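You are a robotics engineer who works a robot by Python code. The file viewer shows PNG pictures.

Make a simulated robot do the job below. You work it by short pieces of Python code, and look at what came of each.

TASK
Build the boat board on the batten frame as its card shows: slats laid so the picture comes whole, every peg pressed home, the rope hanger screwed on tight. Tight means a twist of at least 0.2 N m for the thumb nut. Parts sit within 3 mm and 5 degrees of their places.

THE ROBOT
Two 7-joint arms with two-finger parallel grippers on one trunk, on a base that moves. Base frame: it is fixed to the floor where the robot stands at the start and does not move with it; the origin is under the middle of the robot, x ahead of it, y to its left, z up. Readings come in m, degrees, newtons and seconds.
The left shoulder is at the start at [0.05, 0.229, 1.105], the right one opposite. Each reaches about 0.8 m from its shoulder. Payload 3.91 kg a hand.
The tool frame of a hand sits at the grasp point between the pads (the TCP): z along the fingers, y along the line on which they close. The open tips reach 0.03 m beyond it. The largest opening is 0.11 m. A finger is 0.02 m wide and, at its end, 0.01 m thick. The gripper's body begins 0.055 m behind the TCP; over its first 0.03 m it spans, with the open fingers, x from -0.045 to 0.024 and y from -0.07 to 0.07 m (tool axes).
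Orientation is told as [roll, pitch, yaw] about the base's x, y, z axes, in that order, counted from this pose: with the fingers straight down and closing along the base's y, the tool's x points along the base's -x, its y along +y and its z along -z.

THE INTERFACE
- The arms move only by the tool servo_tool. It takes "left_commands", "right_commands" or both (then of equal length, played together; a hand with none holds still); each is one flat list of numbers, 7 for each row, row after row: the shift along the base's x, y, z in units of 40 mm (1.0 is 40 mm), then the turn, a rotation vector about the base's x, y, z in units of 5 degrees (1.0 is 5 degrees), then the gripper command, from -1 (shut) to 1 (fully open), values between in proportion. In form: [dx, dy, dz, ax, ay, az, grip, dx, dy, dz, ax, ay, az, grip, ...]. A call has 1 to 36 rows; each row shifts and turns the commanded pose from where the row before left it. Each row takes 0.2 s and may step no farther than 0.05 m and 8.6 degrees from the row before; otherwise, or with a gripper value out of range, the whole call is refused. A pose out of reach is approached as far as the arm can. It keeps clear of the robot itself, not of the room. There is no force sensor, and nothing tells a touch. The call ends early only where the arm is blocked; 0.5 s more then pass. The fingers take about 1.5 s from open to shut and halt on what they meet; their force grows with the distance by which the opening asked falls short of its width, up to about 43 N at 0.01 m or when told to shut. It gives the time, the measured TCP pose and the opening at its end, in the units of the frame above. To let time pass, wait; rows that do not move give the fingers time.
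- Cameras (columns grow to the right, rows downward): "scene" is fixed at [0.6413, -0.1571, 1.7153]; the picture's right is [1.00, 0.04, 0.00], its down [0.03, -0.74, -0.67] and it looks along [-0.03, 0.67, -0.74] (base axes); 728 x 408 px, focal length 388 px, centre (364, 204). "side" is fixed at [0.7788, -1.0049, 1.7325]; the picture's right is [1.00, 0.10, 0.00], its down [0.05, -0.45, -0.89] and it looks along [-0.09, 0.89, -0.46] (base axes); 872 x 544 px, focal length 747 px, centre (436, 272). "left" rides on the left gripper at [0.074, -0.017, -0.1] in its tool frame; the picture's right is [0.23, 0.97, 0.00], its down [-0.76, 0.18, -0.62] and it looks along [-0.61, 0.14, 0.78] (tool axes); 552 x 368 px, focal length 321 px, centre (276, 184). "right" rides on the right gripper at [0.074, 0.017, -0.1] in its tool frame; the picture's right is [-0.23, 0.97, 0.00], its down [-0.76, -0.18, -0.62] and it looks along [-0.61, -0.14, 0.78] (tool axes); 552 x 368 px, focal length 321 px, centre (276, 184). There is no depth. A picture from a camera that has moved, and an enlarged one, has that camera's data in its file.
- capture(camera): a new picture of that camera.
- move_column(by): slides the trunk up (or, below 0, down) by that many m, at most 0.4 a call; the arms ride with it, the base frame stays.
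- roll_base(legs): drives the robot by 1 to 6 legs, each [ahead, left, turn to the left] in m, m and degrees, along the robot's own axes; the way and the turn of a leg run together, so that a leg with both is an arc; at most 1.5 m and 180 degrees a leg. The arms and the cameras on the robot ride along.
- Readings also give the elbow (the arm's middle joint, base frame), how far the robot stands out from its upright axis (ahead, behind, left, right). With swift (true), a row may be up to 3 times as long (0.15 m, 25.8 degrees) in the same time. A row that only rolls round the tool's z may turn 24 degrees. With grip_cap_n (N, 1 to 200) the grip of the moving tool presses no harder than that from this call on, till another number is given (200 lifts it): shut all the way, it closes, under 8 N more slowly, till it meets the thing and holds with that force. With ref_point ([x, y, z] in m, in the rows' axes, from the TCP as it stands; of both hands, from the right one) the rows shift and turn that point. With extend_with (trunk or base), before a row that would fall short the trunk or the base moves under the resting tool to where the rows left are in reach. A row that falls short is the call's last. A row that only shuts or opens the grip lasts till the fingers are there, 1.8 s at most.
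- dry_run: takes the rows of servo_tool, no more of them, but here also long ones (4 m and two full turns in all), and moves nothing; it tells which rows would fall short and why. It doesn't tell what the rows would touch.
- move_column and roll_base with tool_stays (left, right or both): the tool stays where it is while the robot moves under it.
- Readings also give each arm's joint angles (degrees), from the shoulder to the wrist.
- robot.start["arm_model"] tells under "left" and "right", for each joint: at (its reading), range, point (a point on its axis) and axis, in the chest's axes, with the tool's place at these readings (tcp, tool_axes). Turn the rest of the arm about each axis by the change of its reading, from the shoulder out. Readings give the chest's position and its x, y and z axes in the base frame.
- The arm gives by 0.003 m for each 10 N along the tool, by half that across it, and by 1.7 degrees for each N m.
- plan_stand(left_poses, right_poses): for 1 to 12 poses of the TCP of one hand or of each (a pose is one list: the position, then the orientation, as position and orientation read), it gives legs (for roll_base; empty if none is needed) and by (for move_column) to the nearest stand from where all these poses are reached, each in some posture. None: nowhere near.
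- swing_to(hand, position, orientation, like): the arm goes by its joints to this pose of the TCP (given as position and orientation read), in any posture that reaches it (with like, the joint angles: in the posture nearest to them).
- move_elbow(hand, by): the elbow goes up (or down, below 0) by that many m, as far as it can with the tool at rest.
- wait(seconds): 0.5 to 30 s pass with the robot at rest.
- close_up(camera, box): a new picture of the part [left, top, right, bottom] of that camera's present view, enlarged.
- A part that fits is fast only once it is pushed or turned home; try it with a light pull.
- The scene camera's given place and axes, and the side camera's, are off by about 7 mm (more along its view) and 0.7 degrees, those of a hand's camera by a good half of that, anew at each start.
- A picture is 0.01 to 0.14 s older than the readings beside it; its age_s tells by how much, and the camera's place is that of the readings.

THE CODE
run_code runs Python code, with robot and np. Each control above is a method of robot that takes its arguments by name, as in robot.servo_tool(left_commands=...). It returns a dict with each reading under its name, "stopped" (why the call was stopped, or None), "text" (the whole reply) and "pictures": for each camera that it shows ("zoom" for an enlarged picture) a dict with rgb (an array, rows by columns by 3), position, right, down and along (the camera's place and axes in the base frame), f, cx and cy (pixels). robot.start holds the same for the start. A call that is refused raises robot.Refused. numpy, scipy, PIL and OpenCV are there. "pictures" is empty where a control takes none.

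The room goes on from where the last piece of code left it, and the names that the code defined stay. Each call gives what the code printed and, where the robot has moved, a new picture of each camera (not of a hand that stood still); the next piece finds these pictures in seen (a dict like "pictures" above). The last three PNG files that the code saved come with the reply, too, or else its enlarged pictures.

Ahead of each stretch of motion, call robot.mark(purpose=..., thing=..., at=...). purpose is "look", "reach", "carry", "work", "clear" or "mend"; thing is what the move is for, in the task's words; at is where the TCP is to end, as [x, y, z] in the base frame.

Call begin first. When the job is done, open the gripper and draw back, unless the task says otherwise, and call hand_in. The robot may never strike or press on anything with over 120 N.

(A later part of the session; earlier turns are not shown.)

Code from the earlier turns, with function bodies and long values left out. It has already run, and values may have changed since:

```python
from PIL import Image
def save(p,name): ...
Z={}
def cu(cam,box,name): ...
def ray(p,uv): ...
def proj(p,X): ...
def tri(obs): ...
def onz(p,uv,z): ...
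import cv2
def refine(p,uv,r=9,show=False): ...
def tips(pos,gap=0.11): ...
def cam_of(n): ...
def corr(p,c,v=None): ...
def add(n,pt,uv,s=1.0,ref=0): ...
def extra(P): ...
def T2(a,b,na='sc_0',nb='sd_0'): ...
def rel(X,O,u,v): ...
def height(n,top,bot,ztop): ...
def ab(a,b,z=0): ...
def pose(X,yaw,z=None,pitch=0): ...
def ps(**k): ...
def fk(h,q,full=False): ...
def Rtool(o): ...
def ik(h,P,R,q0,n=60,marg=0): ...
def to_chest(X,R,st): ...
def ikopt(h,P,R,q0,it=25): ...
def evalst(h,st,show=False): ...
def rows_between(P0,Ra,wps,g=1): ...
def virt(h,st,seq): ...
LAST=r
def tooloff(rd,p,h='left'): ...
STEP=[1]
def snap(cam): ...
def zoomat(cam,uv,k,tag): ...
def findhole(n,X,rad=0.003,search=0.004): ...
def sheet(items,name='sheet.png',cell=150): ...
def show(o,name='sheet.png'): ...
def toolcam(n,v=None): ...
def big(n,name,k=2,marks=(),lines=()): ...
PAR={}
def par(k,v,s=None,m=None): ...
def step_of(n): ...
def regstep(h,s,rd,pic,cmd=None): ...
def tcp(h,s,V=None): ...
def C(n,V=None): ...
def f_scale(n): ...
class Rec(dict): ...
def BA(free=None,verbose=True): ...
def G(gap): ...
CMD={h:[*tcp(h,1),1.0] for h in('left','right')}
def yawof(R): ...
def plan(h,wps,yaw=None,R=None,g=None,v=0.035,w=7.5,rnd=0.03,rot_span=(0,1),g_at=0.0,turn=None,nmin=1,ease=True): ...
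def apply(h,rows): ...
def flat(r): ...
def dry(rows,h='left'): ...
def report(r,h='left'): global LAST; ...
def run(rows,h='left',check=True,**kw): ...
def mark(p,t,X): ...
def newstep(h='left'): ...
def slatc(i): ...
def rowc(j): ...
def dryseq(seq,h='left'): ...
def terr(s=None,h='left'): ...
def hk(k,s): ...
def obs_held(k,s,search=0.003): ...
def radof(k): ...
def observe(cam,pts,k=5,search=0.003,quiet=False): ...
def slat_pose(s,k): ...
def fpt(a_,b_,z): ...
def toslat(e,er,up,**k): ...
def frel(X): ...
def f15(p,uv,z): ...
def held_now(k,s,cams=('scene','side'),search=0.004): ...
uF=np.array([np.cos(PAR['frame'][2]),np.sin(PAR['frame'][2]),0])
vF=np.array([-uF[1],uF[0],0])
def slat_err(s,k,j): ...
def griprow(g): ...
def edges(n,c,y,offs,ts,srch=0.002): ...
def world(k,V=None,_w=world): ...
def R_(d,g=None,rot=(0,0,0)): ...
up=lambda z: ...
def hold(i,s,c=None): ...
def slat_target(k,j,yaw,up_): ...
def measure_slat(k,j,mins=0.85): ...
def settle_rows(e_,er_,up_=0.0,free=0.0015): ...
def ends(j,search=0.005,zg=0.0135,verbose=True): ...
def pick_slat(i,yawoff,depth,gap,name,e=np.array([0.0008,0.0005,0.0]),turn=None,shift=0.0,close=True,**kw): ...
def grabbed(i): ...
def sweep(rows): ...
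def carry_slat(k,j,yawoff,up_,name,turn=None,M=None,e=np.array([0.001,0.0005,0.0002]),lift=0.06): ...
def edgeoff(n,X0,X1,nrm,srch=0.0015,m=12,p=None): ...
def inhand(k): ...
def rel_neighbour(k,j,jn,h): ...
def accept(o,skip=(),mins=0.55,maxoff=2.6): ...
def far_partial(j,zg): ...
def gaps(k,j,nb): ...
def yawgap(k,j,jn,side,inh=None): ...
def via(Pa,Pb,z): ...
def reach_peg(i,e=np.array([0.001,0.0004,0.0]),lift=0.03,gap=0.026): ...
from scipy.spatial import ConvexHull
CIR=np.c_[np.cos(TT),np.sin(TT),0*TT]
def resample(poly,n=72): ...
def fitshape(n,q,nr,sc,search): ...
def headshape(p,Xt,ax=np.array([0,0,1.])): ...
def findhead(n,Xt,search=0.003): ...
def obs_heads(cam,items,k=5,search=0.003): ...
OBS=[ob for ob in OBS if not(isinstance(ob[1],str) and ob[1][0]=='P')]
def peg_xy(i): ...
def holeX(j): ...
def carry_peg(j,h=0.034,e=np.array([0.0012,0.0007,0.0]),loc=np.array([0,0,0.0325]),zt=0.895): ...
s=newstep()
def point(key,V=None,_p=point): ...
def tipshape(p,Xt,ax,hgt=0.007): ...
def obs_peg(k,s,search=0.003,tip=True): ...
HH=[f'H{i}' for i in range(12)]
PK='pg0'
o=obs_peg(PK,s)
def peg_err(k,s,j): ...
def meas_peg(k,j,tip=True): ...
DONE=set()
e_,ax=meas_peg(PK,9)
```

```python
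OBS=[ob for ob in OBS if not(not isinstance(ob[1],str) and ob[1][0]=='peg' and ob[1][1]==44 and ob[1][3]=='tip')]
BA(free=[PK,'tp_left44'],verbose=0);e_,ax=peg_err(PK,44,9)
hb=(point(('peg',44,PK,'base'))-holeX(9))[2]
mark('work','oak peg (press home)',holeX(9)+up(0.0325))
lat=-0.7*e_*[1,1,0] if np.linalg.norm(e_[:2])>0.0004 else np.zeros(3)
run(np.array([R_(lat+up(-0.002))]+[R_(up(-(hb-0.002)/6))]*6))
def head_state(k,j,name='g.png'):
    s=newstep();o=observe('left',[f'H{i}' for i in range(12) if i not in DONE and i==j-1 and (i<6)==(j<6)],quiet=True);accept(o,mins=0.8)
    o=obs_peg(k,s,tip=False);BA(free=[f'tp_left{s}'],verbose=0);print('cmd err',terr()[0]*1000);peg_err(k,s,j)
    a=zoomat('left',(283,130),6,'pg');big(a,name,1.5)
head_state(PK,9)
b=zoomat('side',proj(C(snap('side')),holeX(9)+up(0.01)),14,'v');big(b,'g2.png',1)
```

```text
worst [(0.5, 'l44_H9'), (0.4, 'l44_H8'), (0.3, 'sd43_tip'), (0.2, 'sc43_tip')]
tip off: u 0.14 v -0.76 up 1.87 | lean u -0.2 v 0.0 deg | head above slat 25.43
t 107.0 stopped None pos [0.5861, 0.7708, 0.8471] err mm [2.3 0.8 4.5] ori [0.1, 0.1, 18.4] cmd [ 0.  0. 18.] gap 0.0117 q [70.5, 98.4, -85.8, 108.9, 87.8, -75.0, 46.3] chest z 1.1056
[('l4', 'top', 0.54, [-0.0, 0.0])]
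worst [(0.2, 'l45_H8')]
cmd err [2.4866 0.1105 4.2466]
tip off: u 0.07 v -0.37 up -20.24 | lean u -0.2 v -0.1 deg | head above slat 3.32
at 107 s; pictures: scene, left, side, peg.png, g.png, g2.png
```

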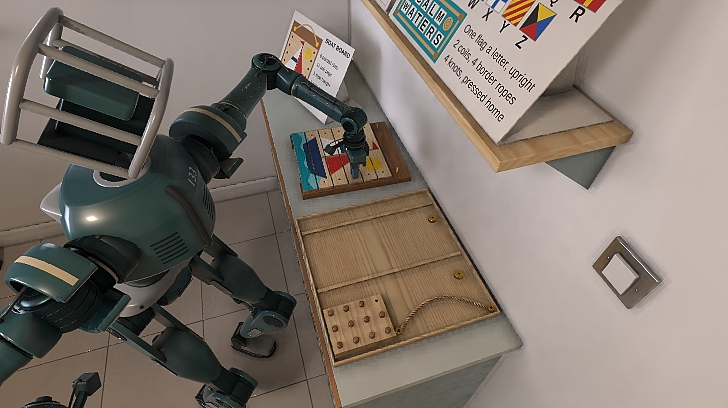

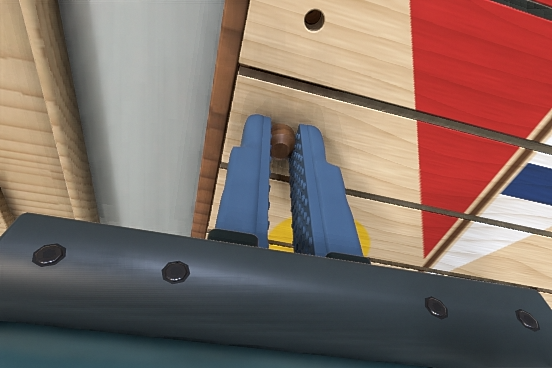

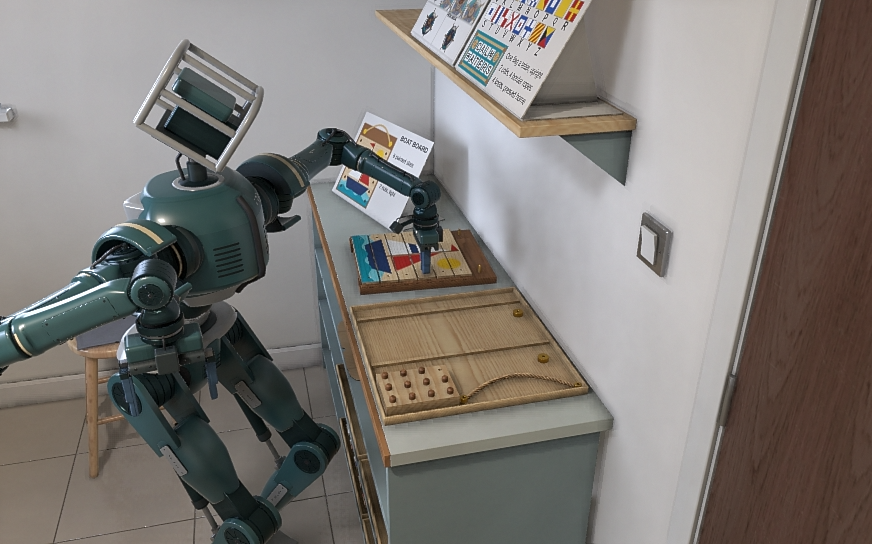

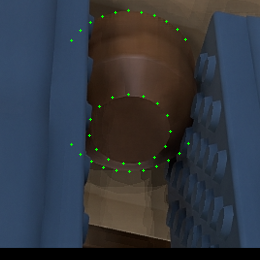

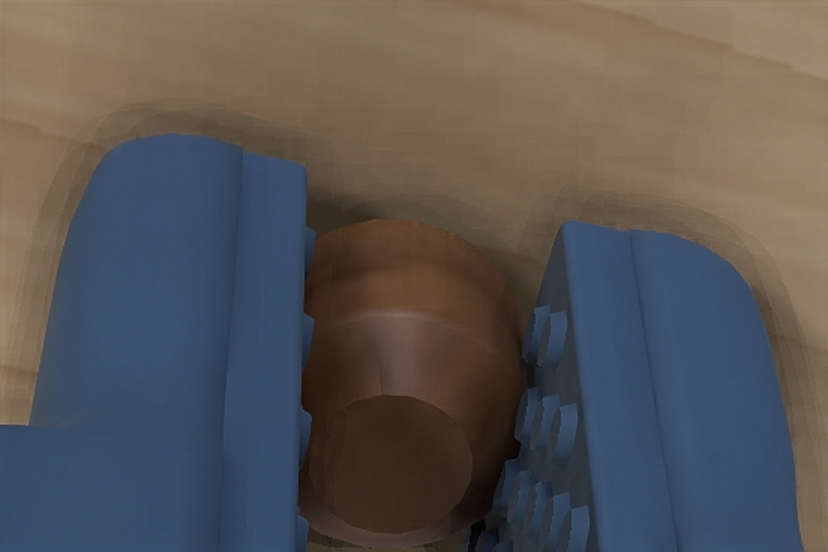

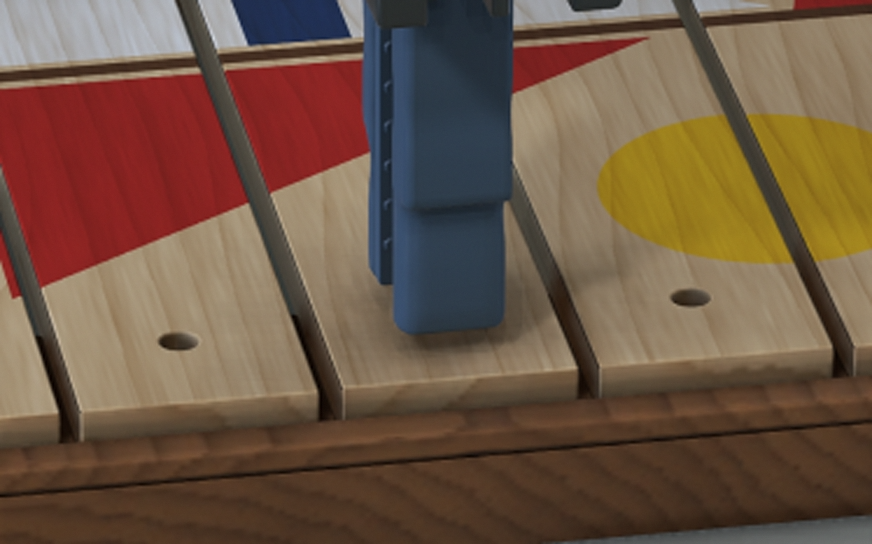

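```python
def side_ref(X):
    n=zoomat('side',proj(C(snap('side')),X),12,'ref');return dict(Z[n]),proj(C(n),X),C(n)
def finger_shift(ref,Xc):
    """shift (right, up; mm) of the near finger since ref"""
    p0,uv0,pc=ref;STEP[0]+=1;n=zoomat('side',proj(C(snap('side')),Xc),12,'ref');sc=pc['f']/((Xc-pc['position'])@pc['along'])
    a=cv2.cvtColor(np.asarray(p0['rgb']).astype(np.uint8),cv2.COLOR_RGB2GRAY).astype(np.float32);b=cv2.cvtColor(np.asarray(Z[n]['rgb']).astype(np.uint8),cv2.COLOR_RGB2GRAY).astype(np.float32)
    a=cv2.GaussianBlur(a,(0,0),1.5);b=cv2.GaussianBlur(b,(0,0),1.5)
    u,v=int(uv0[0]),int(uv0[1]);w=int(0.0105*sc);h=int(0.008*sc);T=a[v-h:v+h,u-w:u+w];m=int(0.012*sc);mx=int(0.003*sc)
    r=cv2.matchTemplate(b[v-h-m:v+h+m,u-w-mx:u+w+mx],T,cv2.TM_CCOEFF_NORMED);iy,ix=np.unravel_index(r.argmax(),r.shape)
    sub=lambda l,c,r_:0.5*(l-r_)/(l-2*c+r_)
    dy=iy+(sub(*r[iy-1:iy+2,ix]) if 0<iy<r.shape[0]-1 else 0)-m;dx=ix+(sub(*r[iy,ix-1:ix+2]) if 0<ix<r.shape[1]-1 else 0)-mx
    pz=(proj(pc,Xc+up(0.001))-proj(pc,Xc))[1];return round(dx/sc*1000,2),round(float(dy/pz),2),round(float(r.max()),2)
P,R=tcp('left',STEP[0]);Xc=P+R@np.array([0,-0.018,0.008]);ref=side_ref(Xc)
for dz in(0.003,0.003):
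    run(np.array([R_(up(-dz/2))]*2));print('finger moved',finger_shift(ref,Xc))
head_state(PK,9)
```

```text
t 107.6 stopped None pos [0.5843, 0.771, 0.8434] err mm [0.5 1.  3.8] ori [0.1, 0.1, 18.4] cmd [ 0.  0. 18.] gap 0.0117 q [70.2, 98.2, -86.0, 108.8, 87.7, -74.5, 46.3] chest z 1.1056
finger moved (np.float64(0.01), -2.16, 0.99)
t 108.1 stopped None pos [0.5843, 0.771, 0.8432] err mm [0.5 1.  6.6] ori [0.1, 0.0, 18.5] cmd [ 0.  0. 18.] gap 0.0117 q [70.1, 98.2, -86.0, 108.7, 87.6, -74.4, 46.3] chest z 1.1063
finger moved (np.float64(0.01), -2.76, 0.99)
[('l4', 'top', 0.59, [-0.0, 0.0])]
worst [(0.1, 'l48_H8')]
cmd err [2.4889 0.3234 6.6363]
tip off: u 0.23 v -0.16 up -23.85 | lean u -0.3 v -0.1 deg | head above slat -0.29
at 108 s; pictures: scene, side, peg.png, g.png
```

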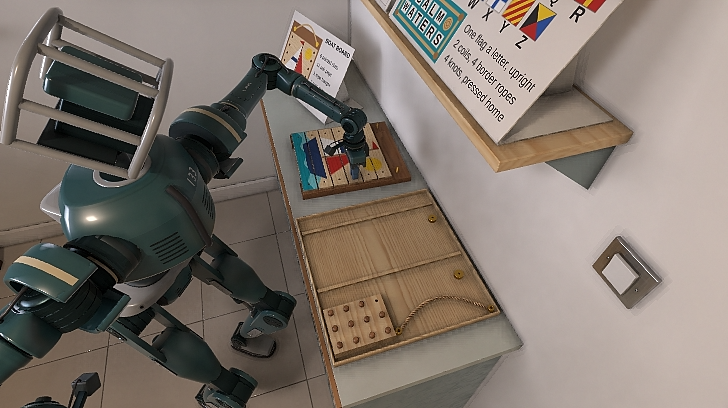

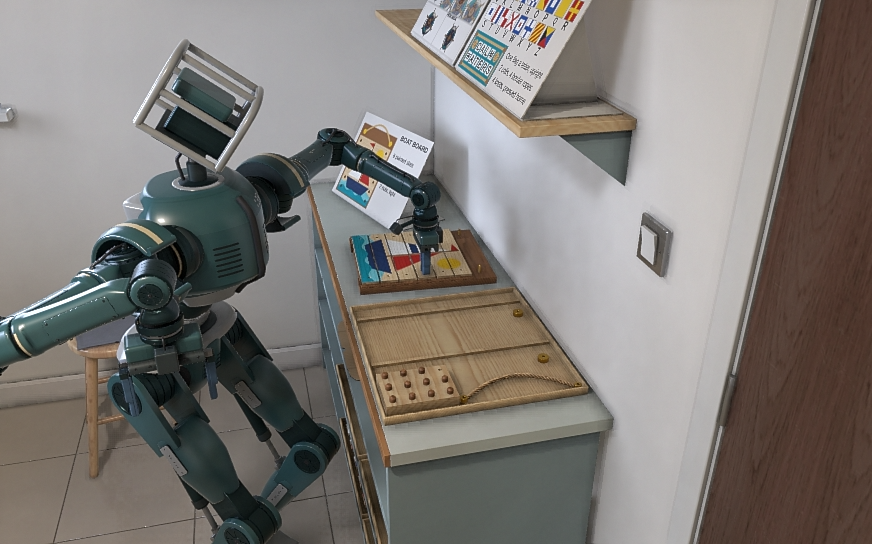

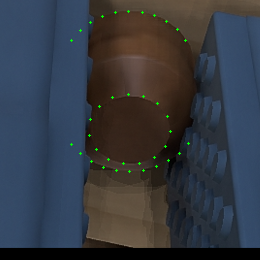

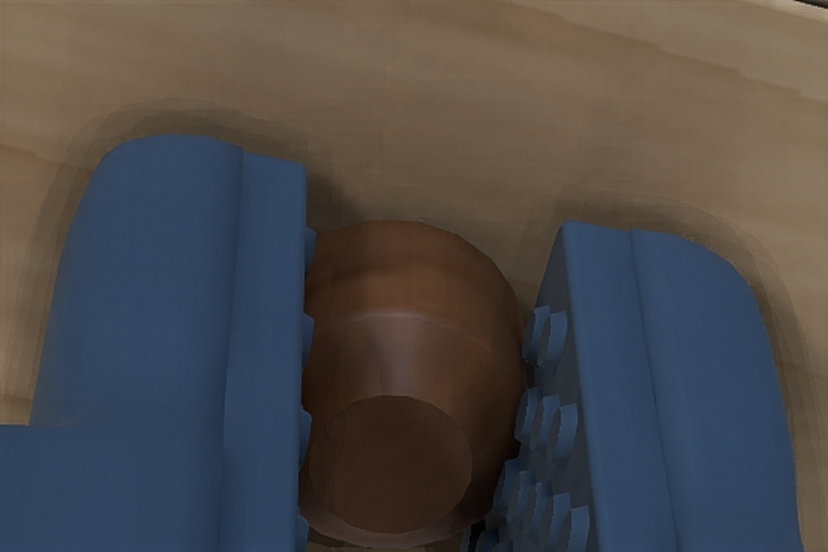

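```python
run(np.array([R_(up(-0.001))]*2));print('pressed',finger_shift(ref,Xc))
mark('work','oak peg (light pull to check)',holeX(9)+up(0.0325))
run(np.array([R_(up(0.004)),R_(up(0.004)),R_(up(0.002))]));print('pulled',finger_shift(ref,Xc))
head_state(PK,9)
```

```text
t 108.6 stopped None pos [0.5842, 0.771, 0.8432] err mm [0.4 1.  8.6] ori [0.1, 0.0, 18.5] cmd [ 0.  0. 18.] gap 0.0117 q [70.1, 98.2, -86.0, 108.7, 87.6, -74.3, 46.3] chest z 1.1063
pressed (np.float64(-0.02), -2.79, 0.99)
t 109.5 stopped None pos [0.5844, 0.7711, 0.8432] err mm [ 0.6  1.1 -1.4] ori [0.0, 0.3, 18.4] cmd [ 0.  0. 18.] gap 0.0117 q [70.0, 98.3, -85.7, 108.9, 87.8, -74.7, 46.2] chest z 1.1047
pulled (np.float64(0.04), -2.76, 0.99)
[('l5', 'top', 0.59, [-0.0, 0.0])]
worst [(0.1, 'l51_H8')]
cmd err [ 2.6069  0.395  -1.443 ]
tip off: u 0.08 v -0.21 up -23.93 | lean u -0.1 v 0.0 deg | head above slat -0.37
at 110 s; pictures: scene, side, peg.png, g.png
```

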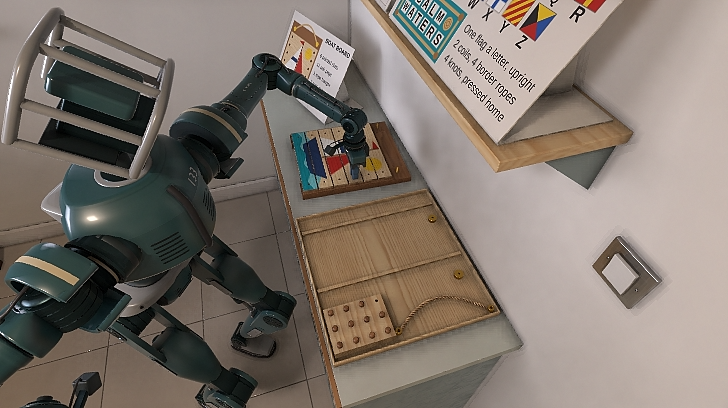

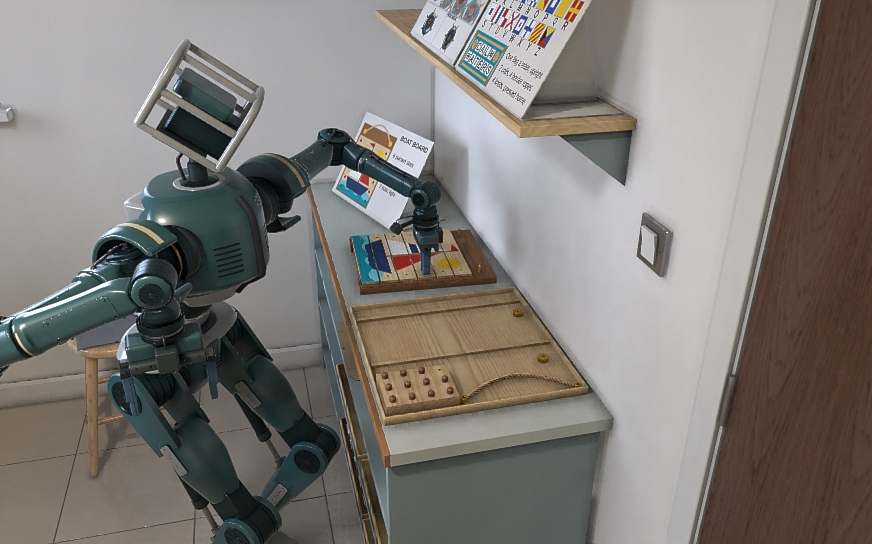

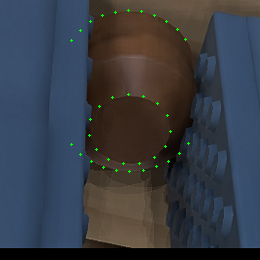

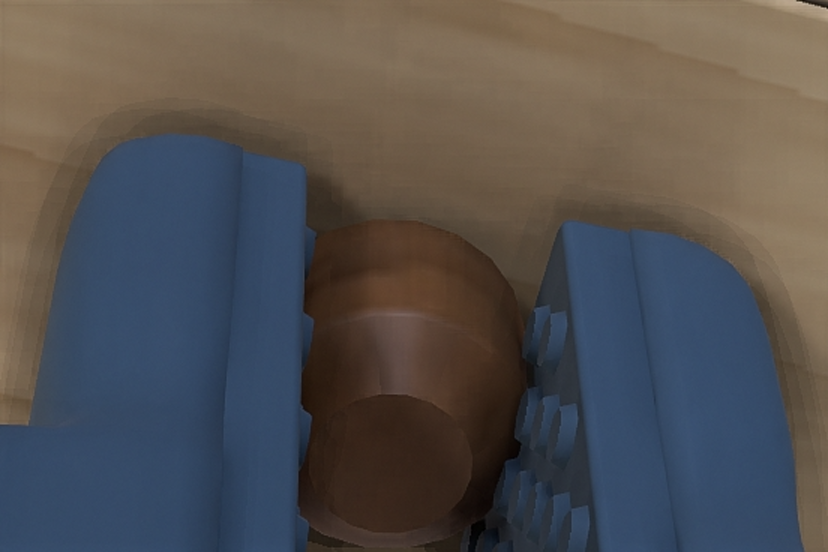

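```python
DONE.add(9);USED={3};EB=np.array([0.0026,0.0003,0.0006]);EH=np.array([0.0018,0.0008,0.0006]);LOG=[]
def release_peg():
    P0=CMD['left'][0];mark('clear','oak peg',P0+up(0.03));run(np.r_[[R_(up(-0.0015),G(0.026))]],check=False)
def fetch_peg(i):
    global EB
    reach_peg(i,e=EB);s=newstep()
    o=obs_heads('left',[(f'P{k}',world(f'P{k}')) for k in range(12) if k not in USED and (k==i or np.linalg.norm(world(f'P{k}')-world(f'P{i}'))<0.065)],4);accept(o,mins=0.55,maxoff=2.9)
    BA(free=[f'tp_left{s}'],verbose=0);P,R=tcp('left',s);d=R.T@(peg_xy(i)-P)-[0,0,0.0326];print('peg',i,'in tool',(d*1000).round(1),[(x[1],round(x[3],2)) for x in o]);EB=0.5*EB+0.5*terr()[0]
    assert np.abs(d).max()<0.0045
    rows=griprow(-1)
    if abs(d[0])>0.002 or abs(d[1])>0.0009 or abs(d[2])>0.0012: rows=np.r_[[R_(R@d*0.85)],rows];d=d*0.15
    run(rows,check=False);USED.add(i);assert 0.0105<LAST['left_finger_gap']<0.0135
    k=f'pg{i}_{s}';par(k,[d[0],0,0.0326+d[2],0,0],[0.001,0.0002,0.0008,0.02,0.005]);return k
def hover_peg(k,j):
    global EH
    carry_peg(j,h=0.0236+0.010,e=EH,loc=PAR[k][:3]);s=newstep()
    o=observe('left',[f'H{i}' for i in (j,j-1) if i not in DONE and i>=0 and (i<6)==(j<6)],quiet=True,search=0.0035);print([(x[1],round(x[3],2),x[4].round(1).tolist()) for x in o]);accept(o,mins=0.8,maxoff=3.6)
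    BA(free=[f'tp_left{s}'],verbose=0)
    o=obs_peg(k,s,search=0.0018);accept([x for x in o if x[1][3]=='top' or x[3]>0.75],mins=0.5);BA(free=[k,f'tp_left{s}'],verbose=0);EH=0.5*EH+0.5*terr()[0]
    return peg_err(k,s,j)
def press_peg(k,j,e_):
    s=STEP[0];ez=terr(s)[0][2];lag=lambda:LAST['left_position'][2]-CMD['left'][0][2]-ez
    assert np.linalg.norm(e_[:2])<0.0035
    mark('work','oak peg (press home)',holeX(j)+up(0.0325))
    run(np.array([R_(-0.88*e_*[1,1,0]+up(-0.003)),R_(up(-(e_[2]-0.0055))),R_(up(-0.003)),R_(up(-0.0035))]),check=False);print('in slat, lag %.1f'%(lag()*1e3))
    assert lag()<0.0026,'stuck on the slat'
    run(np.array([R_(up(-0.0156/4))]*4),check=False);print('in frame, lag %.1f'%(lag()*1e3))
    assert lag()<0.005,'stuck on the frame'
    run(np.array([R_(up(-0.0115/4))]*4),check=False);print('pressed, lag %.1f'%(lag()*1e3))
    return pull_check(k,j)
def pull_check(k,j,rise=0.0095):
    s=newstep();P,R=tcp('left',s);hb=(point(('peg',s,k,'base'))-holeX(j))[2];Xc=P+R@np.array([0,-0.018,0.008]);ref=side_ref(Xc);zp=LAST['left_position'][2]
    o=obs_peg(k,s,tip=False,search=0.002)
    mark('work','oak peg (light pull to check)',holeX(j)+up(0.0325))
    run(np.array([R_(up(rise*0.4)),R_(up(rise*0.4)),R_(up(rise*0.2))]),check=False);fs=finger_shift(ref,Xc)
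    print('hole',j,'head above slat %.1f'%(hb*1e3),'pull: finger moved',fs,'reading %.1f'%((LAST['left_position'][2]-zp)*1e3));LOG.append((j,round(hb*1e3,1),fs))
    assert abs(fs[1])<0.4 and fs[2]>0.8 and hb<0.0018,'check it'
    DONE.add(j)
def seated(js):
    T=[]
    for j in js:
        X=holeX(j)+up(0.012);g=[]
        for cam in('scene','side'):
            n=zoomat(cam,proj(C(snap(cam)),X),6,f'hd{j}');uv,v,off,sc,q=findhead(n,X,0.003);T.append((n,uv,n,0.014*sc));g.append((cam,round(v,2),off.round(2).tolist()))
        print(j,g)
    sheet(T,'heads.png')
release_peg();PK=fetch_peg(7);seated([9]);e_,ax=hover_peg(PK,11)
```

```text
t 110.3 stopped None pos [0.5844, 0.7711, 0.8436] err mm [0.6 1.1 0.5] ori [-0.1, -0.2, 18.5] cmd [ 0.  0. 18.] gap 0.0264 q [70.0, 98.5, -85.7, 109.1, 87.6, -74.3, 46.3] chest z 1.105
t 114.1 stopped None pos [0.6809, 0.2816, 0.8442] err mm [ 2.2  0.7 -0.1] ori [0.0, -0.2, 18.5] cmd [ 0.  0. 18.] gap 0.0264 q [80.1, 15.0, -86.7, 68.1, 80.8, -87.1, 88.4] chest z 1.1039
worst [(0.6, 'l52_P11'), (0.4, 'l52_P2'), (0.3, 'l52_P6'), (0.2, 'l52_P7')]
peg 7 in tool [-0.3  0.2 -0.7] [('P2', 0.69), ('P6', 0.67), ('P7', 0.57), ('P10', 0.66), ('P11', 0.66)]
t 114.9 stopped None pos [0.681, 0.2818, 0.8442] err mm [ 2.3  0.9 -0.1] ori [-0.1, -0.2, 18.5] cmd [ 0.  0. 18.] gap 0.0116 q [80.1, 15.0, -86.7, 68.2, 80.8, -87.1, 88.4] chest z 1.1039
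9 [('scene', 0.52, [-1.28, 2.59]), ('side', 0.37, [-1.1, -0.82])]
t 118.9 stopped None pos [0.6818, 0.7984, 0.8767] err mm [1.7 0.4 0.8] ori [0.0, -0.1, 18.5] cmd [ 0.  0. 18.] gap 0.0115 q [73.6, 84.6, -78.7, 84.4, 89.0, -84.7, 35.0] chest z 1.1051
[('H11', 1.11, [0.2, 1.3]), ('H10', 1.05, [-0.1, 1.3])]
worst [(1.3, 'l53_H11'), (1.2, 'l53_H10')]
[('l5', 'top', 0.62, [0.0, 0.0]), ('l5', 'tip', 0.77, [0.1, 0.1]), ('sd', 'tip', 1.06, [-0.2, -0.7]), ('sc', 'tip', 1.1, [-0.1, -0.4])]
worst [(1.2, 'l53_H11'), (1.1, 'l53_H10'), (0.4, 'sd53_tip'), (0.2, 'sc53_tip')]
tip off: u -0.22 v -0.69 up 10.96 | lean u -0.3 v -0.0 deg | head above slat 34.53
at 119 s; pictures: scene, left, side, heads.png, peg.png
```

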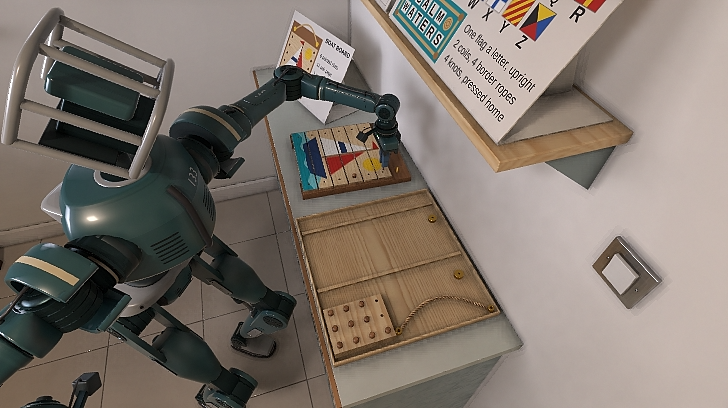

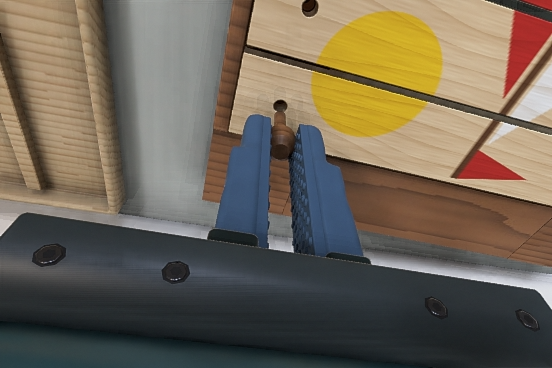

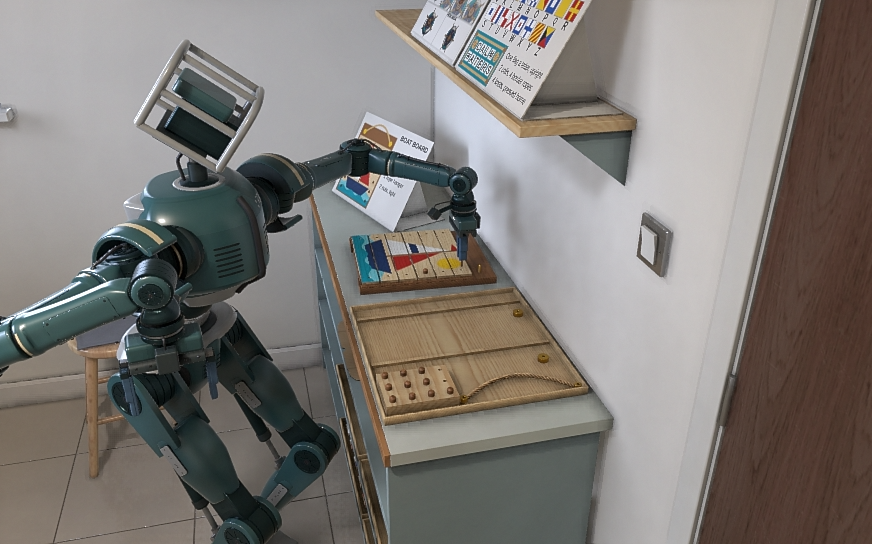

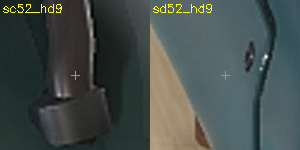

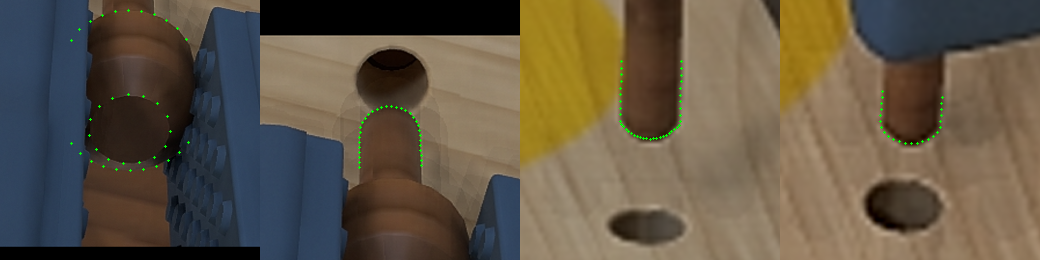

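```python
seated([9])
press_peg(PK,11,e_)
```

```text
9 [('scene', 0.86, [0.12, -0.14]), ('side', 0.87, [0.19, -0.1])]
t 120.0 stopped None pos [0.6811, 0.7988, 0.862] err mm [1.  0.2 1. ] ori [-0.1, -0.2, 18.5] cmd [ 0.  0. 18.] gap 0.0115 q [71.9, 84.2, -79.5, 83.8, 89.0, -82.2, 34.8] chest z 1.1051
in slat, lag 0.0
t 121.1 stopped None pos [0.68, 0.7985, 0.8501] err mm [-0.1 -0.1  4.7] ori [-0.1, -0.2, 18.5] cmd [ 0.  0. 18.] gap 0.0115 q [70.5, 83.8, -80.1, 83.3, 89.0, -80.1, 34.7] chest z 1.1058
in frame, lag 3.7
t 122.2 stopped None pos [0.6815, 0.7983, 0.8432] err mm [ 1.4 -0.3  9.3] ori [-0.1, -0.3, 18.5] cmd [ 0.  0. 18.] gap 0.0115 q [69.5, 83.5, -80.4, 82.9, 89.1, -78.7, 34.6] chest z 1.1061
pressed, lag 8.3
[('l5', 'top', 0.62, [-0.2, 0.0])]
t 123.0 stopped None pos [0.6816, 0.7984, 0.8432] err mm [ 1.5 -0.2 -0.2] ori [-0.1, -0.1, 18.3] cmd [ 0.  0. 18.] gap 0.0115 q [69.6, 83.7, -80.2, 83.2, 89.0, -79.2, 34.7] chest z 1.1031
hole 11 head above slat 0.4 pull: finger moved (np.float64(0.04), -0.0, 1.0) reading 0.0
at 123 s; pictures: scene, left, side, heads.png, peg.png
```

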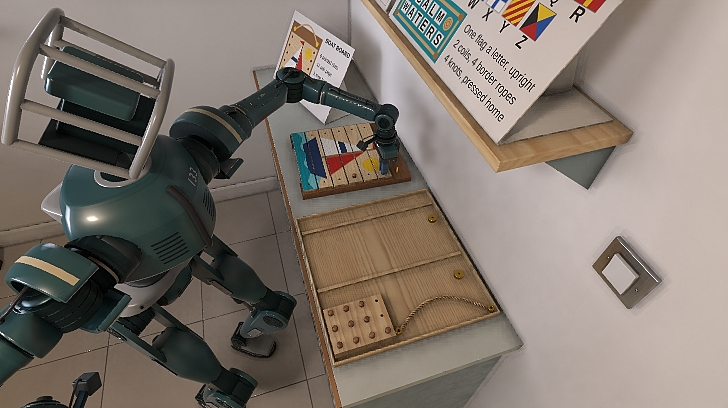

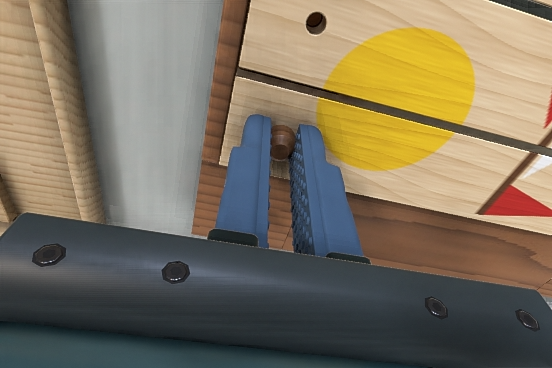

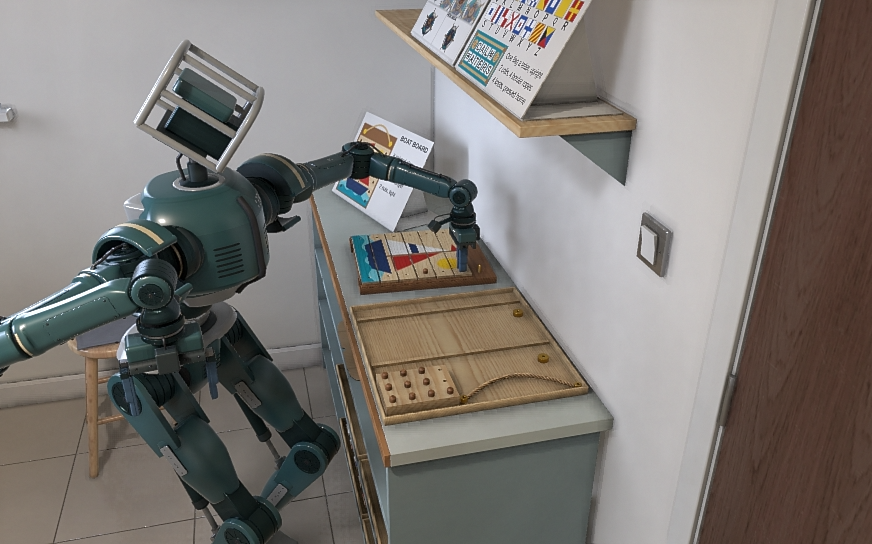

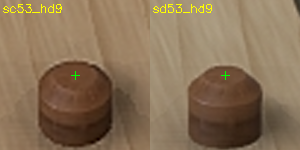

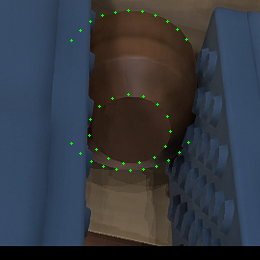

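```python
def press_peg(k,j,e_):
    s=STEP[0];ez=terr(s)[0][2];lag=lambda:LAST['left_position'][2]-CMD['left'][0][2]-ez
    assert np.linalg.norm(e_[:2])<0.0035
    mark('work','oak peg (press home)',holeX(j)+up(0.0325))
    run(np.array([R_(-0.88*e_*[1,1,0]+up(-0.003)),R_(up(-(e_[2]-0.0055))),R_(up(-0.003)),R_(up(-0.0035))]),check=False);print('in slat, lag %.1f'%(lag()*1e3))
    assert lag()<0.0028,'stuck on the slat'
    run(np.array([R_(up(-0.0156/4))]*4),check=False);print('in frame, lag %.1f'%(lag()*1e3))
    assert lag()<0.0058,'stuck on the frame'
    run(np.array([R_(up(-0.0115/4))]*4),check=False);print('pressed, lag %.1f'%(lag()*1e3))
    return pull_check(k,j,0.0100)
def one_peg(i,j):
    global PK,e_
    print('=== peg',i,'hole',j);release_peg();PK=fetch_peg(i);e_,ax=hover_peg(PK,j);press_peg(PK,j,e_)
one_peg(2,10);one_peg(6,8);seated([9,10,11])
```

```text
=== peg 2 hole 10
t 123.6 stopped None pos [0.6815, 0.7985, 0.8433] err mm [ 1.4 -0.1  1.4] ori [-0.1, -0.1, 18.3] cmd [ 0.  0. 18.] gap 0.0263 q [69.5, 83.6, -80.1, 83.1, 89.1, -79.2, 34.7] chest z 1.1034
t 127.4 stopped None pos [0.6273, 0.3076, 0.8454] err mm [0.4 0.6 0.7] ori [0.0, -0.1, 18.3] cmd [ 0.  0. 18.] gap 0.0263 q [78.2, 22.9, -86.6, 86.7, 79.1, -88.1, 98.9] chest z 1.1074
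worst [(0.5, 'l56_P5'), (0.4, 'l56_P2'), (0.3, 'l56_P6'), (0.1, 'l56_P1')]
peg 2 in tool [-0.7 -0.   0.7] [('P1', 0.7), ('P2', 0.63), ('P5', 0.75), ('P6', 0.74)]
t 128.2 stopped None pos [0.6273, 0.3076, 0.8453] err mm [0.4 0.6 0.6] ori [-0.1, -0.1, 18.3] cmd [ 0.  0. 18.] gap 0.0114 q [78.2, 22.9, -86.6, 86.7, 79.1, -88.1, 98.9] chest z 1.1074
t 132.1 stopped None pos [0.6332, 0.7842, 0.8809] err mm [1.4 0.1 3.7] ori [0.0, -0.1, 18.3] cmd [ 0.  0. 18.] gap 0.0113 q [72.6, 92.7, -79.9, 98.3, 89.7, -82.6, 40.9] chest z 1.1065
[('H10', 1.14, [-0.5, 0.3])]
worst [(0.2, 'l57_H10')]
[('l5', 'top', 0.71, [-0.2, 0.1]), ('l5', 'tip', 0.84, [0.0, 0.3]), ('sd', 'tip', 1.03, [0.1, 0.1]), ('sc', 'tip', 1.15, [0.2, -0.2])]
worst [(0.6, 'sd57_tip'), (0.6, 'sc57_tip'), (0.5, 'l57_pk'), (0.1, 'l57_H10')]
tip off: u -0.07 v 0.08 up 11.69 | lean u -0.1 v -0.2 deg | head above slat 35.25
t 133.2 stopped None pos [0.6331, 0.7843, 0.863] err mm [1.3 0.2 1.5] ori [-0.1, -0.1, 18.3] cmd [ 0.  0. 18.] gap 0.0113 q [71.0, 92.1, -81.2, 97.7, 89.3, -79.7, 41.0] chest z 1.1065
in slat, lag -0.9
t 134.3 stopped None pos [0.6328, 0.7846, 0.8521] err mm [1.  0.5 6.2] ori [0.0, -0.2, 18.3] cmd [ 0.  0. 18.] gap 0.0113 q [69.7, 91.7, -82.0, 97.3, 88.9, -77.5, 41.0] chest z 1.1062
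in frame, lag 3.8
t 135.4 stopped None pos [0.6321, 0.7834, 0.8443] err mm [ 0.3 -0.7  9.9] ori [0.0, -0.4, 18.4] cmd [ 0.  0. 18.] gap 0.0113 q [68.8, 91.4, -82.5, 96.9, 88.7, -76.1, 41.0] chest z 1.1052
pressed, lag 7.5
[('l5', 'top', 0.65, [-0.1, 0.1])]
t 136.2 stopped None pos [0.6322, 0.7835, 0.8444] err mm [ 0.4 -0.6  0. ] ori [-0.1, -0.1, 18.4] cmd [ 0.  0. 18.] gap 0.0113 q [68.9, 91.5, -82.2, 97.2, 88.7, -76.6, 41.2] chest z 1.1054
hole 10 head above slat -0.8 pull: finger moved (np.float64(0.05), -0.03, 1.0) reading 0.1
=== peg 6 hole 8
t 137.0 stopped None pos [0.6322, 0.7834, 0.8444] err mm [ 0.4 -0.7  1.5] ori [-0.1, -0.1, 18.4] cmd [ 0.  0. 18.] gap 0.0262 q [68.8, 91.5, -82.2, 97.1, 88.8, -76.5, 41.1] chest z 1.1057
t 141.0 stopped None pos [0.6421, 0.2659, 0.8451] err mm [ 0.6 -1.7  0.7] ori [0.0, -0.1, 18.4] cmd [ 0.  0. 18.] gap 0.0262 q [79.0, 14.7, -86.2, 75.5, 79.3, -88.3, 95.9] chest z 1.1052
worst [(0.7, 'l60_P11'), (0.5, 'l60_P9'), (0.2, 'l60_P5'), (0.2, 'l60_P1')]
peg 6 in tool [-1.   1.1  0.2] [('P1', 0.75), ('P5', 0.73), ('P6', 0.63), ('P9', 0.73), ('P10', 0.72), ('P11', 0.59)]
t 141.8 stopped None pos [0.6435, 0.2677, 0.8451] err mm [ 1.5 -1.   0.9] ori [-0.1, -0.1, 18.4] cmd [ 0.  0. 18.] gap 0.0115 q [79.0, 14.8, -86.2, 75.4, 79.3, -88.3, 95.7] chest z 1.1052
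t 145.7 stopped None pos [0.5367, 0.7544, 0.8759] err mm [ 0.1 -1.5  0.3] ori [-0.1, -0.1, 18.4] cmd [ 0.  0. 18.] gap 0.0114 q [75.6, 106.8, -86.5, 121.6, 88.0, -79.1, 50.4] chest z 1.1052
[('H8', 1.12, [-0.7, -0.2]), ('H7', 1.11, [-0.8, -0.1])]
worst [(0.3, 'l61_H7'), (0.2, 'l61_H8')]
[('l6', 'top', 0.74, [0.1, -0.3]), ('l6', 'tip', 0.9, [-0.0, -0.3]), ('sd', 'tip', 1.12, [-0.3, -0.3]), ('sc', 'tip', 1.15, [-0.3, -0.4])]
worst [(0.8, 'sc61_tip'), (0.4, 'l61_pk'), (0.3, 'l61_H8'), (0.2, 'sd61_tip')]
tip off: u -0.60 v -0.94 up 9.12 | lean u -0.2 v 0.1 deg | head above slat 32.69
t 146.9 stopped None pos [0.5361, 0.7562, 0.8634] err mm [-0.8 -0.6  0.9] ori [-0.1, -0.1, 18.4] cmd [ 0.  0. 18.] gap 0.0114 q [74.5, 106.4, -88.1, 121.2, 86.8, -76.5, 50.5] chest z 1.1052
in slat, lag 0.3
t 148.0 stopped None pos [0.5368, 0.7567, 0.8506] err mm [-0.1 -0.1  3.7] ori [0.0, -0.2, 18.4] cmd [ 0.  0. 18.] gap 0.0114 q [73.2, 105.7, -89.5, 120.6, 85.6, -74.3, 50.9] chest z 1.1053
in frame, lag 3.1
t 149.0 stopped None pos [0.5371, 0.7558, 0.8446] err mm [ 0.2 -1.   9.2] ori [0.2, -0.3, 18.4] cmd [ 0.  0. 18.] gap 0.0114 q [72.4, 105.1, -90.4, 120.2, 84.8, -72.7, 51.1] chest z 1.1055
pressed, lag 8.6
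[('l6', 'top', 0.66, [0.0, 0.0])]
t 149.8 stopped None pos [0.5373, 0.756, 0.8446] err mm [ 0.4 -0.8 -0.8] ori [0.2, 0.0, 18.4] cmd [ 0.  0. 18.] gap 0.0114 q [72.4, 105.3, -90.0, 120.3, 85.2, -73.0, 51.0] chest z 1.1053
hole 8 head above slat 0.4 pull: finger moved (np.float64(0.23), 0.02, 1.0) reading 0.0
9 [('scene', 0.84, [0.12, -0.14]), ('side', 0.82, [0.11, -0.03])]
10 [('scene', 0.86, [0.15, -0.03]), ('side', 0.85, [0.13, -0.02])]
11 [('scene', 0.87, [0.17, -0.1]), ('side', 0.87, [0.14, -0.0])]
at 150 s; pictures: scene, left, side, peg.png, heads.png
```

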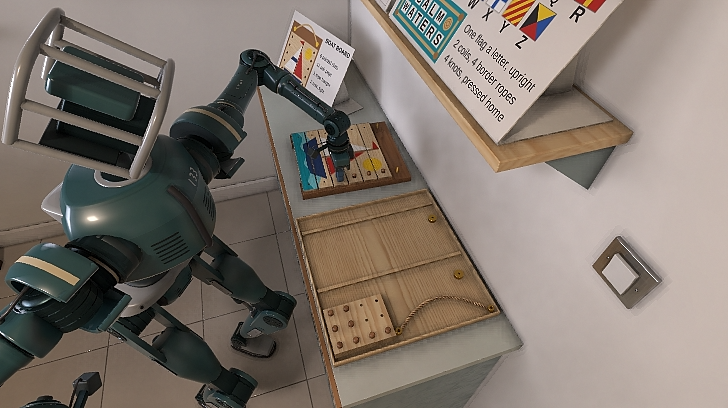

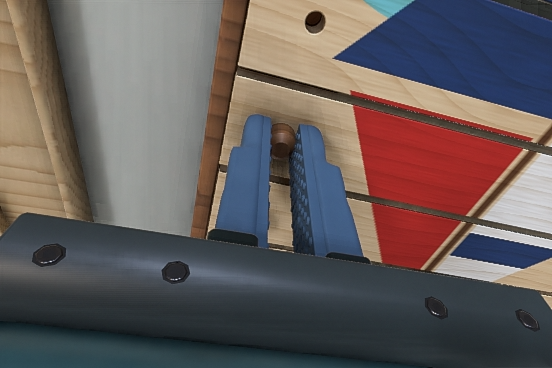

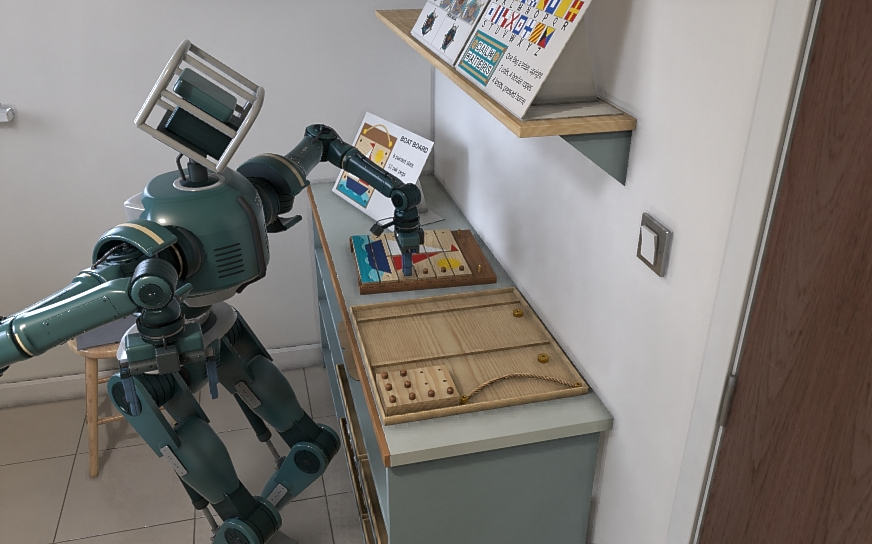

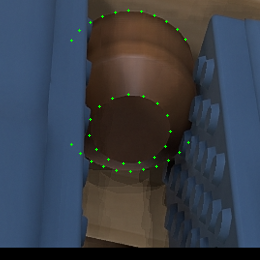

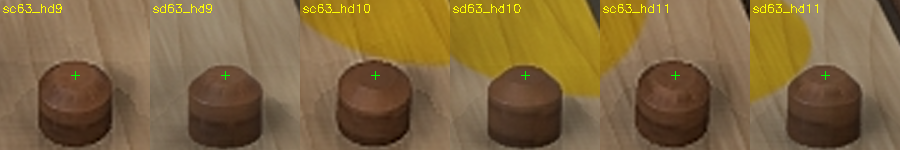

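```python
one_peg(11,7);one_peg(10,6);seated([7,8])
```

```text
=== peg 11 hole 7
t 150.4 stopped None pos [0.5384, 0.7559, 0.8455] err mm [ 1.5 -0.9  1.6] ori [0.1, -0.1, 18.5] cmd [ 0.  0. 18.] gap 0.0261 q [72.4, 105.3, -89.9, 120.2, 85.4, -73.1, 50.8] chest z 1.1058
t 154.4 stopped None pos [0.6944, 0.2412, 0.8457] err mm [ 0.6 -1.2  1.3] ori [0.2, 0.0, 18.4] cmd [ 0.  0. 18.] gap 0.0261 q [80.9, 5.3, -86.5, 53.4, 81.2, -86.8, 83.3] chest z 1.1036
worst [(0.1, 'l64_P11'), (0.1, 'l64_P10')]
peg 11 in tool [-0.2  0.1  0.7] [('P10', 0.69), ('P11', 0.59)]
t 155.2 stopped None pos [0.6945, 0.2415, 0.8456] err mm [ 0.7 -0.9  1.2] ori [0.2, 0.0, 18.4] cmd [ 0.  0. 18.] gap 0.0114 q [80.9, 5.4, -86.5, 53.5, 81.2, -86.8, 83.3] chest z 1.1036
t 159.3 stopped None pos [0.4899, 0.7416, 0.8785] err mm [ 1.2 -0.5  1.7] ori [0.2, 0.0, 18.4] cmd [ 0.  0. 18.] gap 0.0113 q [76.1, 113.8, -88.2, 131.7, 86.8, -78.1, 53.4] chest z 1.1059
[('H7', 1.17, [-0.1, -0.4])]
worst [(0.1, 'l65_H7')]
[('l6', 'top', 0.71, [0.1, -0.2]), ('l6', 'tip', 0.88, [0.1, -0.0]), ('sd', 'tip', 0.91, [-0.5, 0.3]), ('sc', 'tip', 1.13, [-0.3, -0.4])]
worst [(1.6, 'sd65_tip'), (1.2, 'sc65_tip'), (0.6, 'l65_pk'), (0.6, 'l65_H7')]
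tip off: u 1.09 v -0.35 up 10.35 | lean u -0.1 v -0.2 deg | head above slat 33.92
t 160.4 stopped None pos [0.4889, 0.7426, 0.8644] err mm [1.2 0.4 1.9] ori [0.2, 0.0, 18.4] cmd [ 0.  0. 18.] gap 0.0113 q [74.8, 113.4, -90.5, 131.5, 84.7, -75.2, 53.9] chest z 1.1058
in slat, lag 0.6
t 161.5 stopped None pos [0.4885, 0.7419, 0.8521] err mm [ 0.8 -0.3  5.2] ori [0.3, -0.1, 18.4] cmd [ 0.  0. 18.] gap 0.0113 q [75.2, 112.6, -93.2, 131.0, 82.9, -73.7, 54.5] chest z 1.103
in frame, lag 3.9
t 162.5 stopped None pos [0.4894, 0.7411, 0.8459] err mm [ 1.7 -1.1 10.5] ori [0.3, -0.1, 18.3] cmd [ 0.  0. 18.] gap 0.0113 q [74.5, 112.0, -94.4, 130.5, 81.8, -72.0, 54.8] chest z 1.1032
pressed, lag 9.2
[('l6', 'top', 0.59, [-0.1, 0.0])]
t 163.3 stopped None pos [0.4896, 0.7413, 0.8459] err mm [ 1.9 -0.9  0.5] ori [0.1, 0.2, 18.4] cmd [ 0.  0. 18.] gap 0.0113 q [74.4, 112.2, -94.0, 130.6, 82.2, -72.3, 54.7] chest z 1.103
hole 7 head above slat 0.4 pull: finger moved (np.float64(0.21), 0.06, 1.0) reading 0.0
=== peg 10 hole 6
t 164.0 stopped None pos [0.49, 0.7422, 0.8449] err mm [2.3 0.  1. ] ori [0.0, 0.1, 18.4] cmd [ 0.  0. 18.] gap 0.0265 q [74.4, 112.2, -93.9, 130.6, 82.4, -72.3, 54.6] chest z 1.1033
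t 167.9 stopped None pos [0.658, 0.2286, 0.8446] err mm [ 1.8 -0.3  0.5] ori [0.2, 0.2, 18.4] cmd [ 0.  0. 18.] gap 0.0265 q [80.4, 5.9, -87.4, 61.8, 81.0, -87.1, 91.1] chest z 1.1059
worst [(0.4, 'l68_P5'), (0.4, 'l68_P10'), (0.1, 'l68_P9')]
peg 10 in tool [0.4 0.2 0.2] [('P5', 0.69), ('P9', 0.63), ('P10', 0.58)]
t 168.7 stopped None pos [0.658, 0.2287, 0.8449] err mm [ 1.8 -0.2  0.8] ori [0.1, 0.2, 18.3] cmd [ 0.  0. 18.] gap 0.0114 q [80.4, 6.0, -87.4, 61.8, 80.9, -87.0, 91.1] chest z 1.1059
t 173.0 stopped None pos [0.442, 0.728, 0.8786] err mm [ 1.4 -0.2  2.4] ori [0.1, 0.2, 18.3] cmd [ 0.  0. 18.] gap 0.0113 q [76.1, 121.7, -90.1, 141.6, 85.1, -77.0, 55.7] chest z 1.102
[('H6', 1.04, [0.2, 0.5])]
worst [(0.2, 'l69_H6')]
[('l6', 'top', 0.71, [0.0, -0.2]), ('l6', 'tip', 0.81, [-0.3, -0.0]), ('sd', 'tip', 1.13, [0.0, 0.5]), ('sc', 'tip', 1.15, [-0.1, 0.4])]
worst [(0.8, 'sc69_tip'), (0.6, 'sd69_tip'), (0.6, 'l69_pk'), (0.5, 'l69_H6')]
tip off: u -0.25 v -0.73 up 9.94 | lean u -0.1 v 0.1 deg | head above slat 33.51
t 174.3 stopped None pos [0.4421, 0.7286, 0.8643] err mm [ 1.5 -0.3  2.1] ori [0.1, 0.2, 18.4] cmd [ 0.  0. 18.] gap 0.0113 q [77.4, 120.8, -95.1, 141.0, 81.6, -75.1, 56.2] chest z 1.1049
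in slat, lag 0.7
t 175.3 stopped None pos [0.4405, 0.7273, 0.8524] err mm [-0.1 -1.6  5.8] ori [0.3, -0.1, 18.2] cmd [ 0.  0. 18.] gap 0.0113 q [76.2, 119.6, -97.3, 140.4, 79.1, -72.7, 57.1] chest z 1.105
in frame, lag 4.4
t 176.2 stopped None pos [0.4419, 0.7281, 0.8432] err mm [ 1.3 -0.8  8.1] ori [0.3, -0.1, 18.3] cmd [ 0.  0. 18.] gap 0.0113 q [75.5, 118.9, -98.7, 139.9, 77.6, -71.1, 57.7] chest z 1.106
pressed, lag 6.7
[('l7', 'top', 0.73, [0.1, 0.0])]
t 177.0 stopped None pos [0.4421, 0.7283, 0.8432] err mm [ 1.5 -0.6 -1.9] ori [0.1, 0.1, 18.4] cmd [ 0.  0. 18.] gap 0.0113 q [75.4, 119.1, -98.3, 140.0, 78.1, -71.2, 57.5] chest z 1.1054
hole 6 head above slat -0.2 pull: finger moved (np.float64(0.18), 0.03, 1.0) reading 0.0
7 [('scene', 0.88, [-0.0, -0.35]), ('side', 0.9, [-0.05, -0.27])]
8 [('scene', 0.89, [-0.07, -0.07]), ('side', 0.92, [0.03, -0.04])]
at 177 s; pictures: scene, left, side, peg.png, heads.png
```

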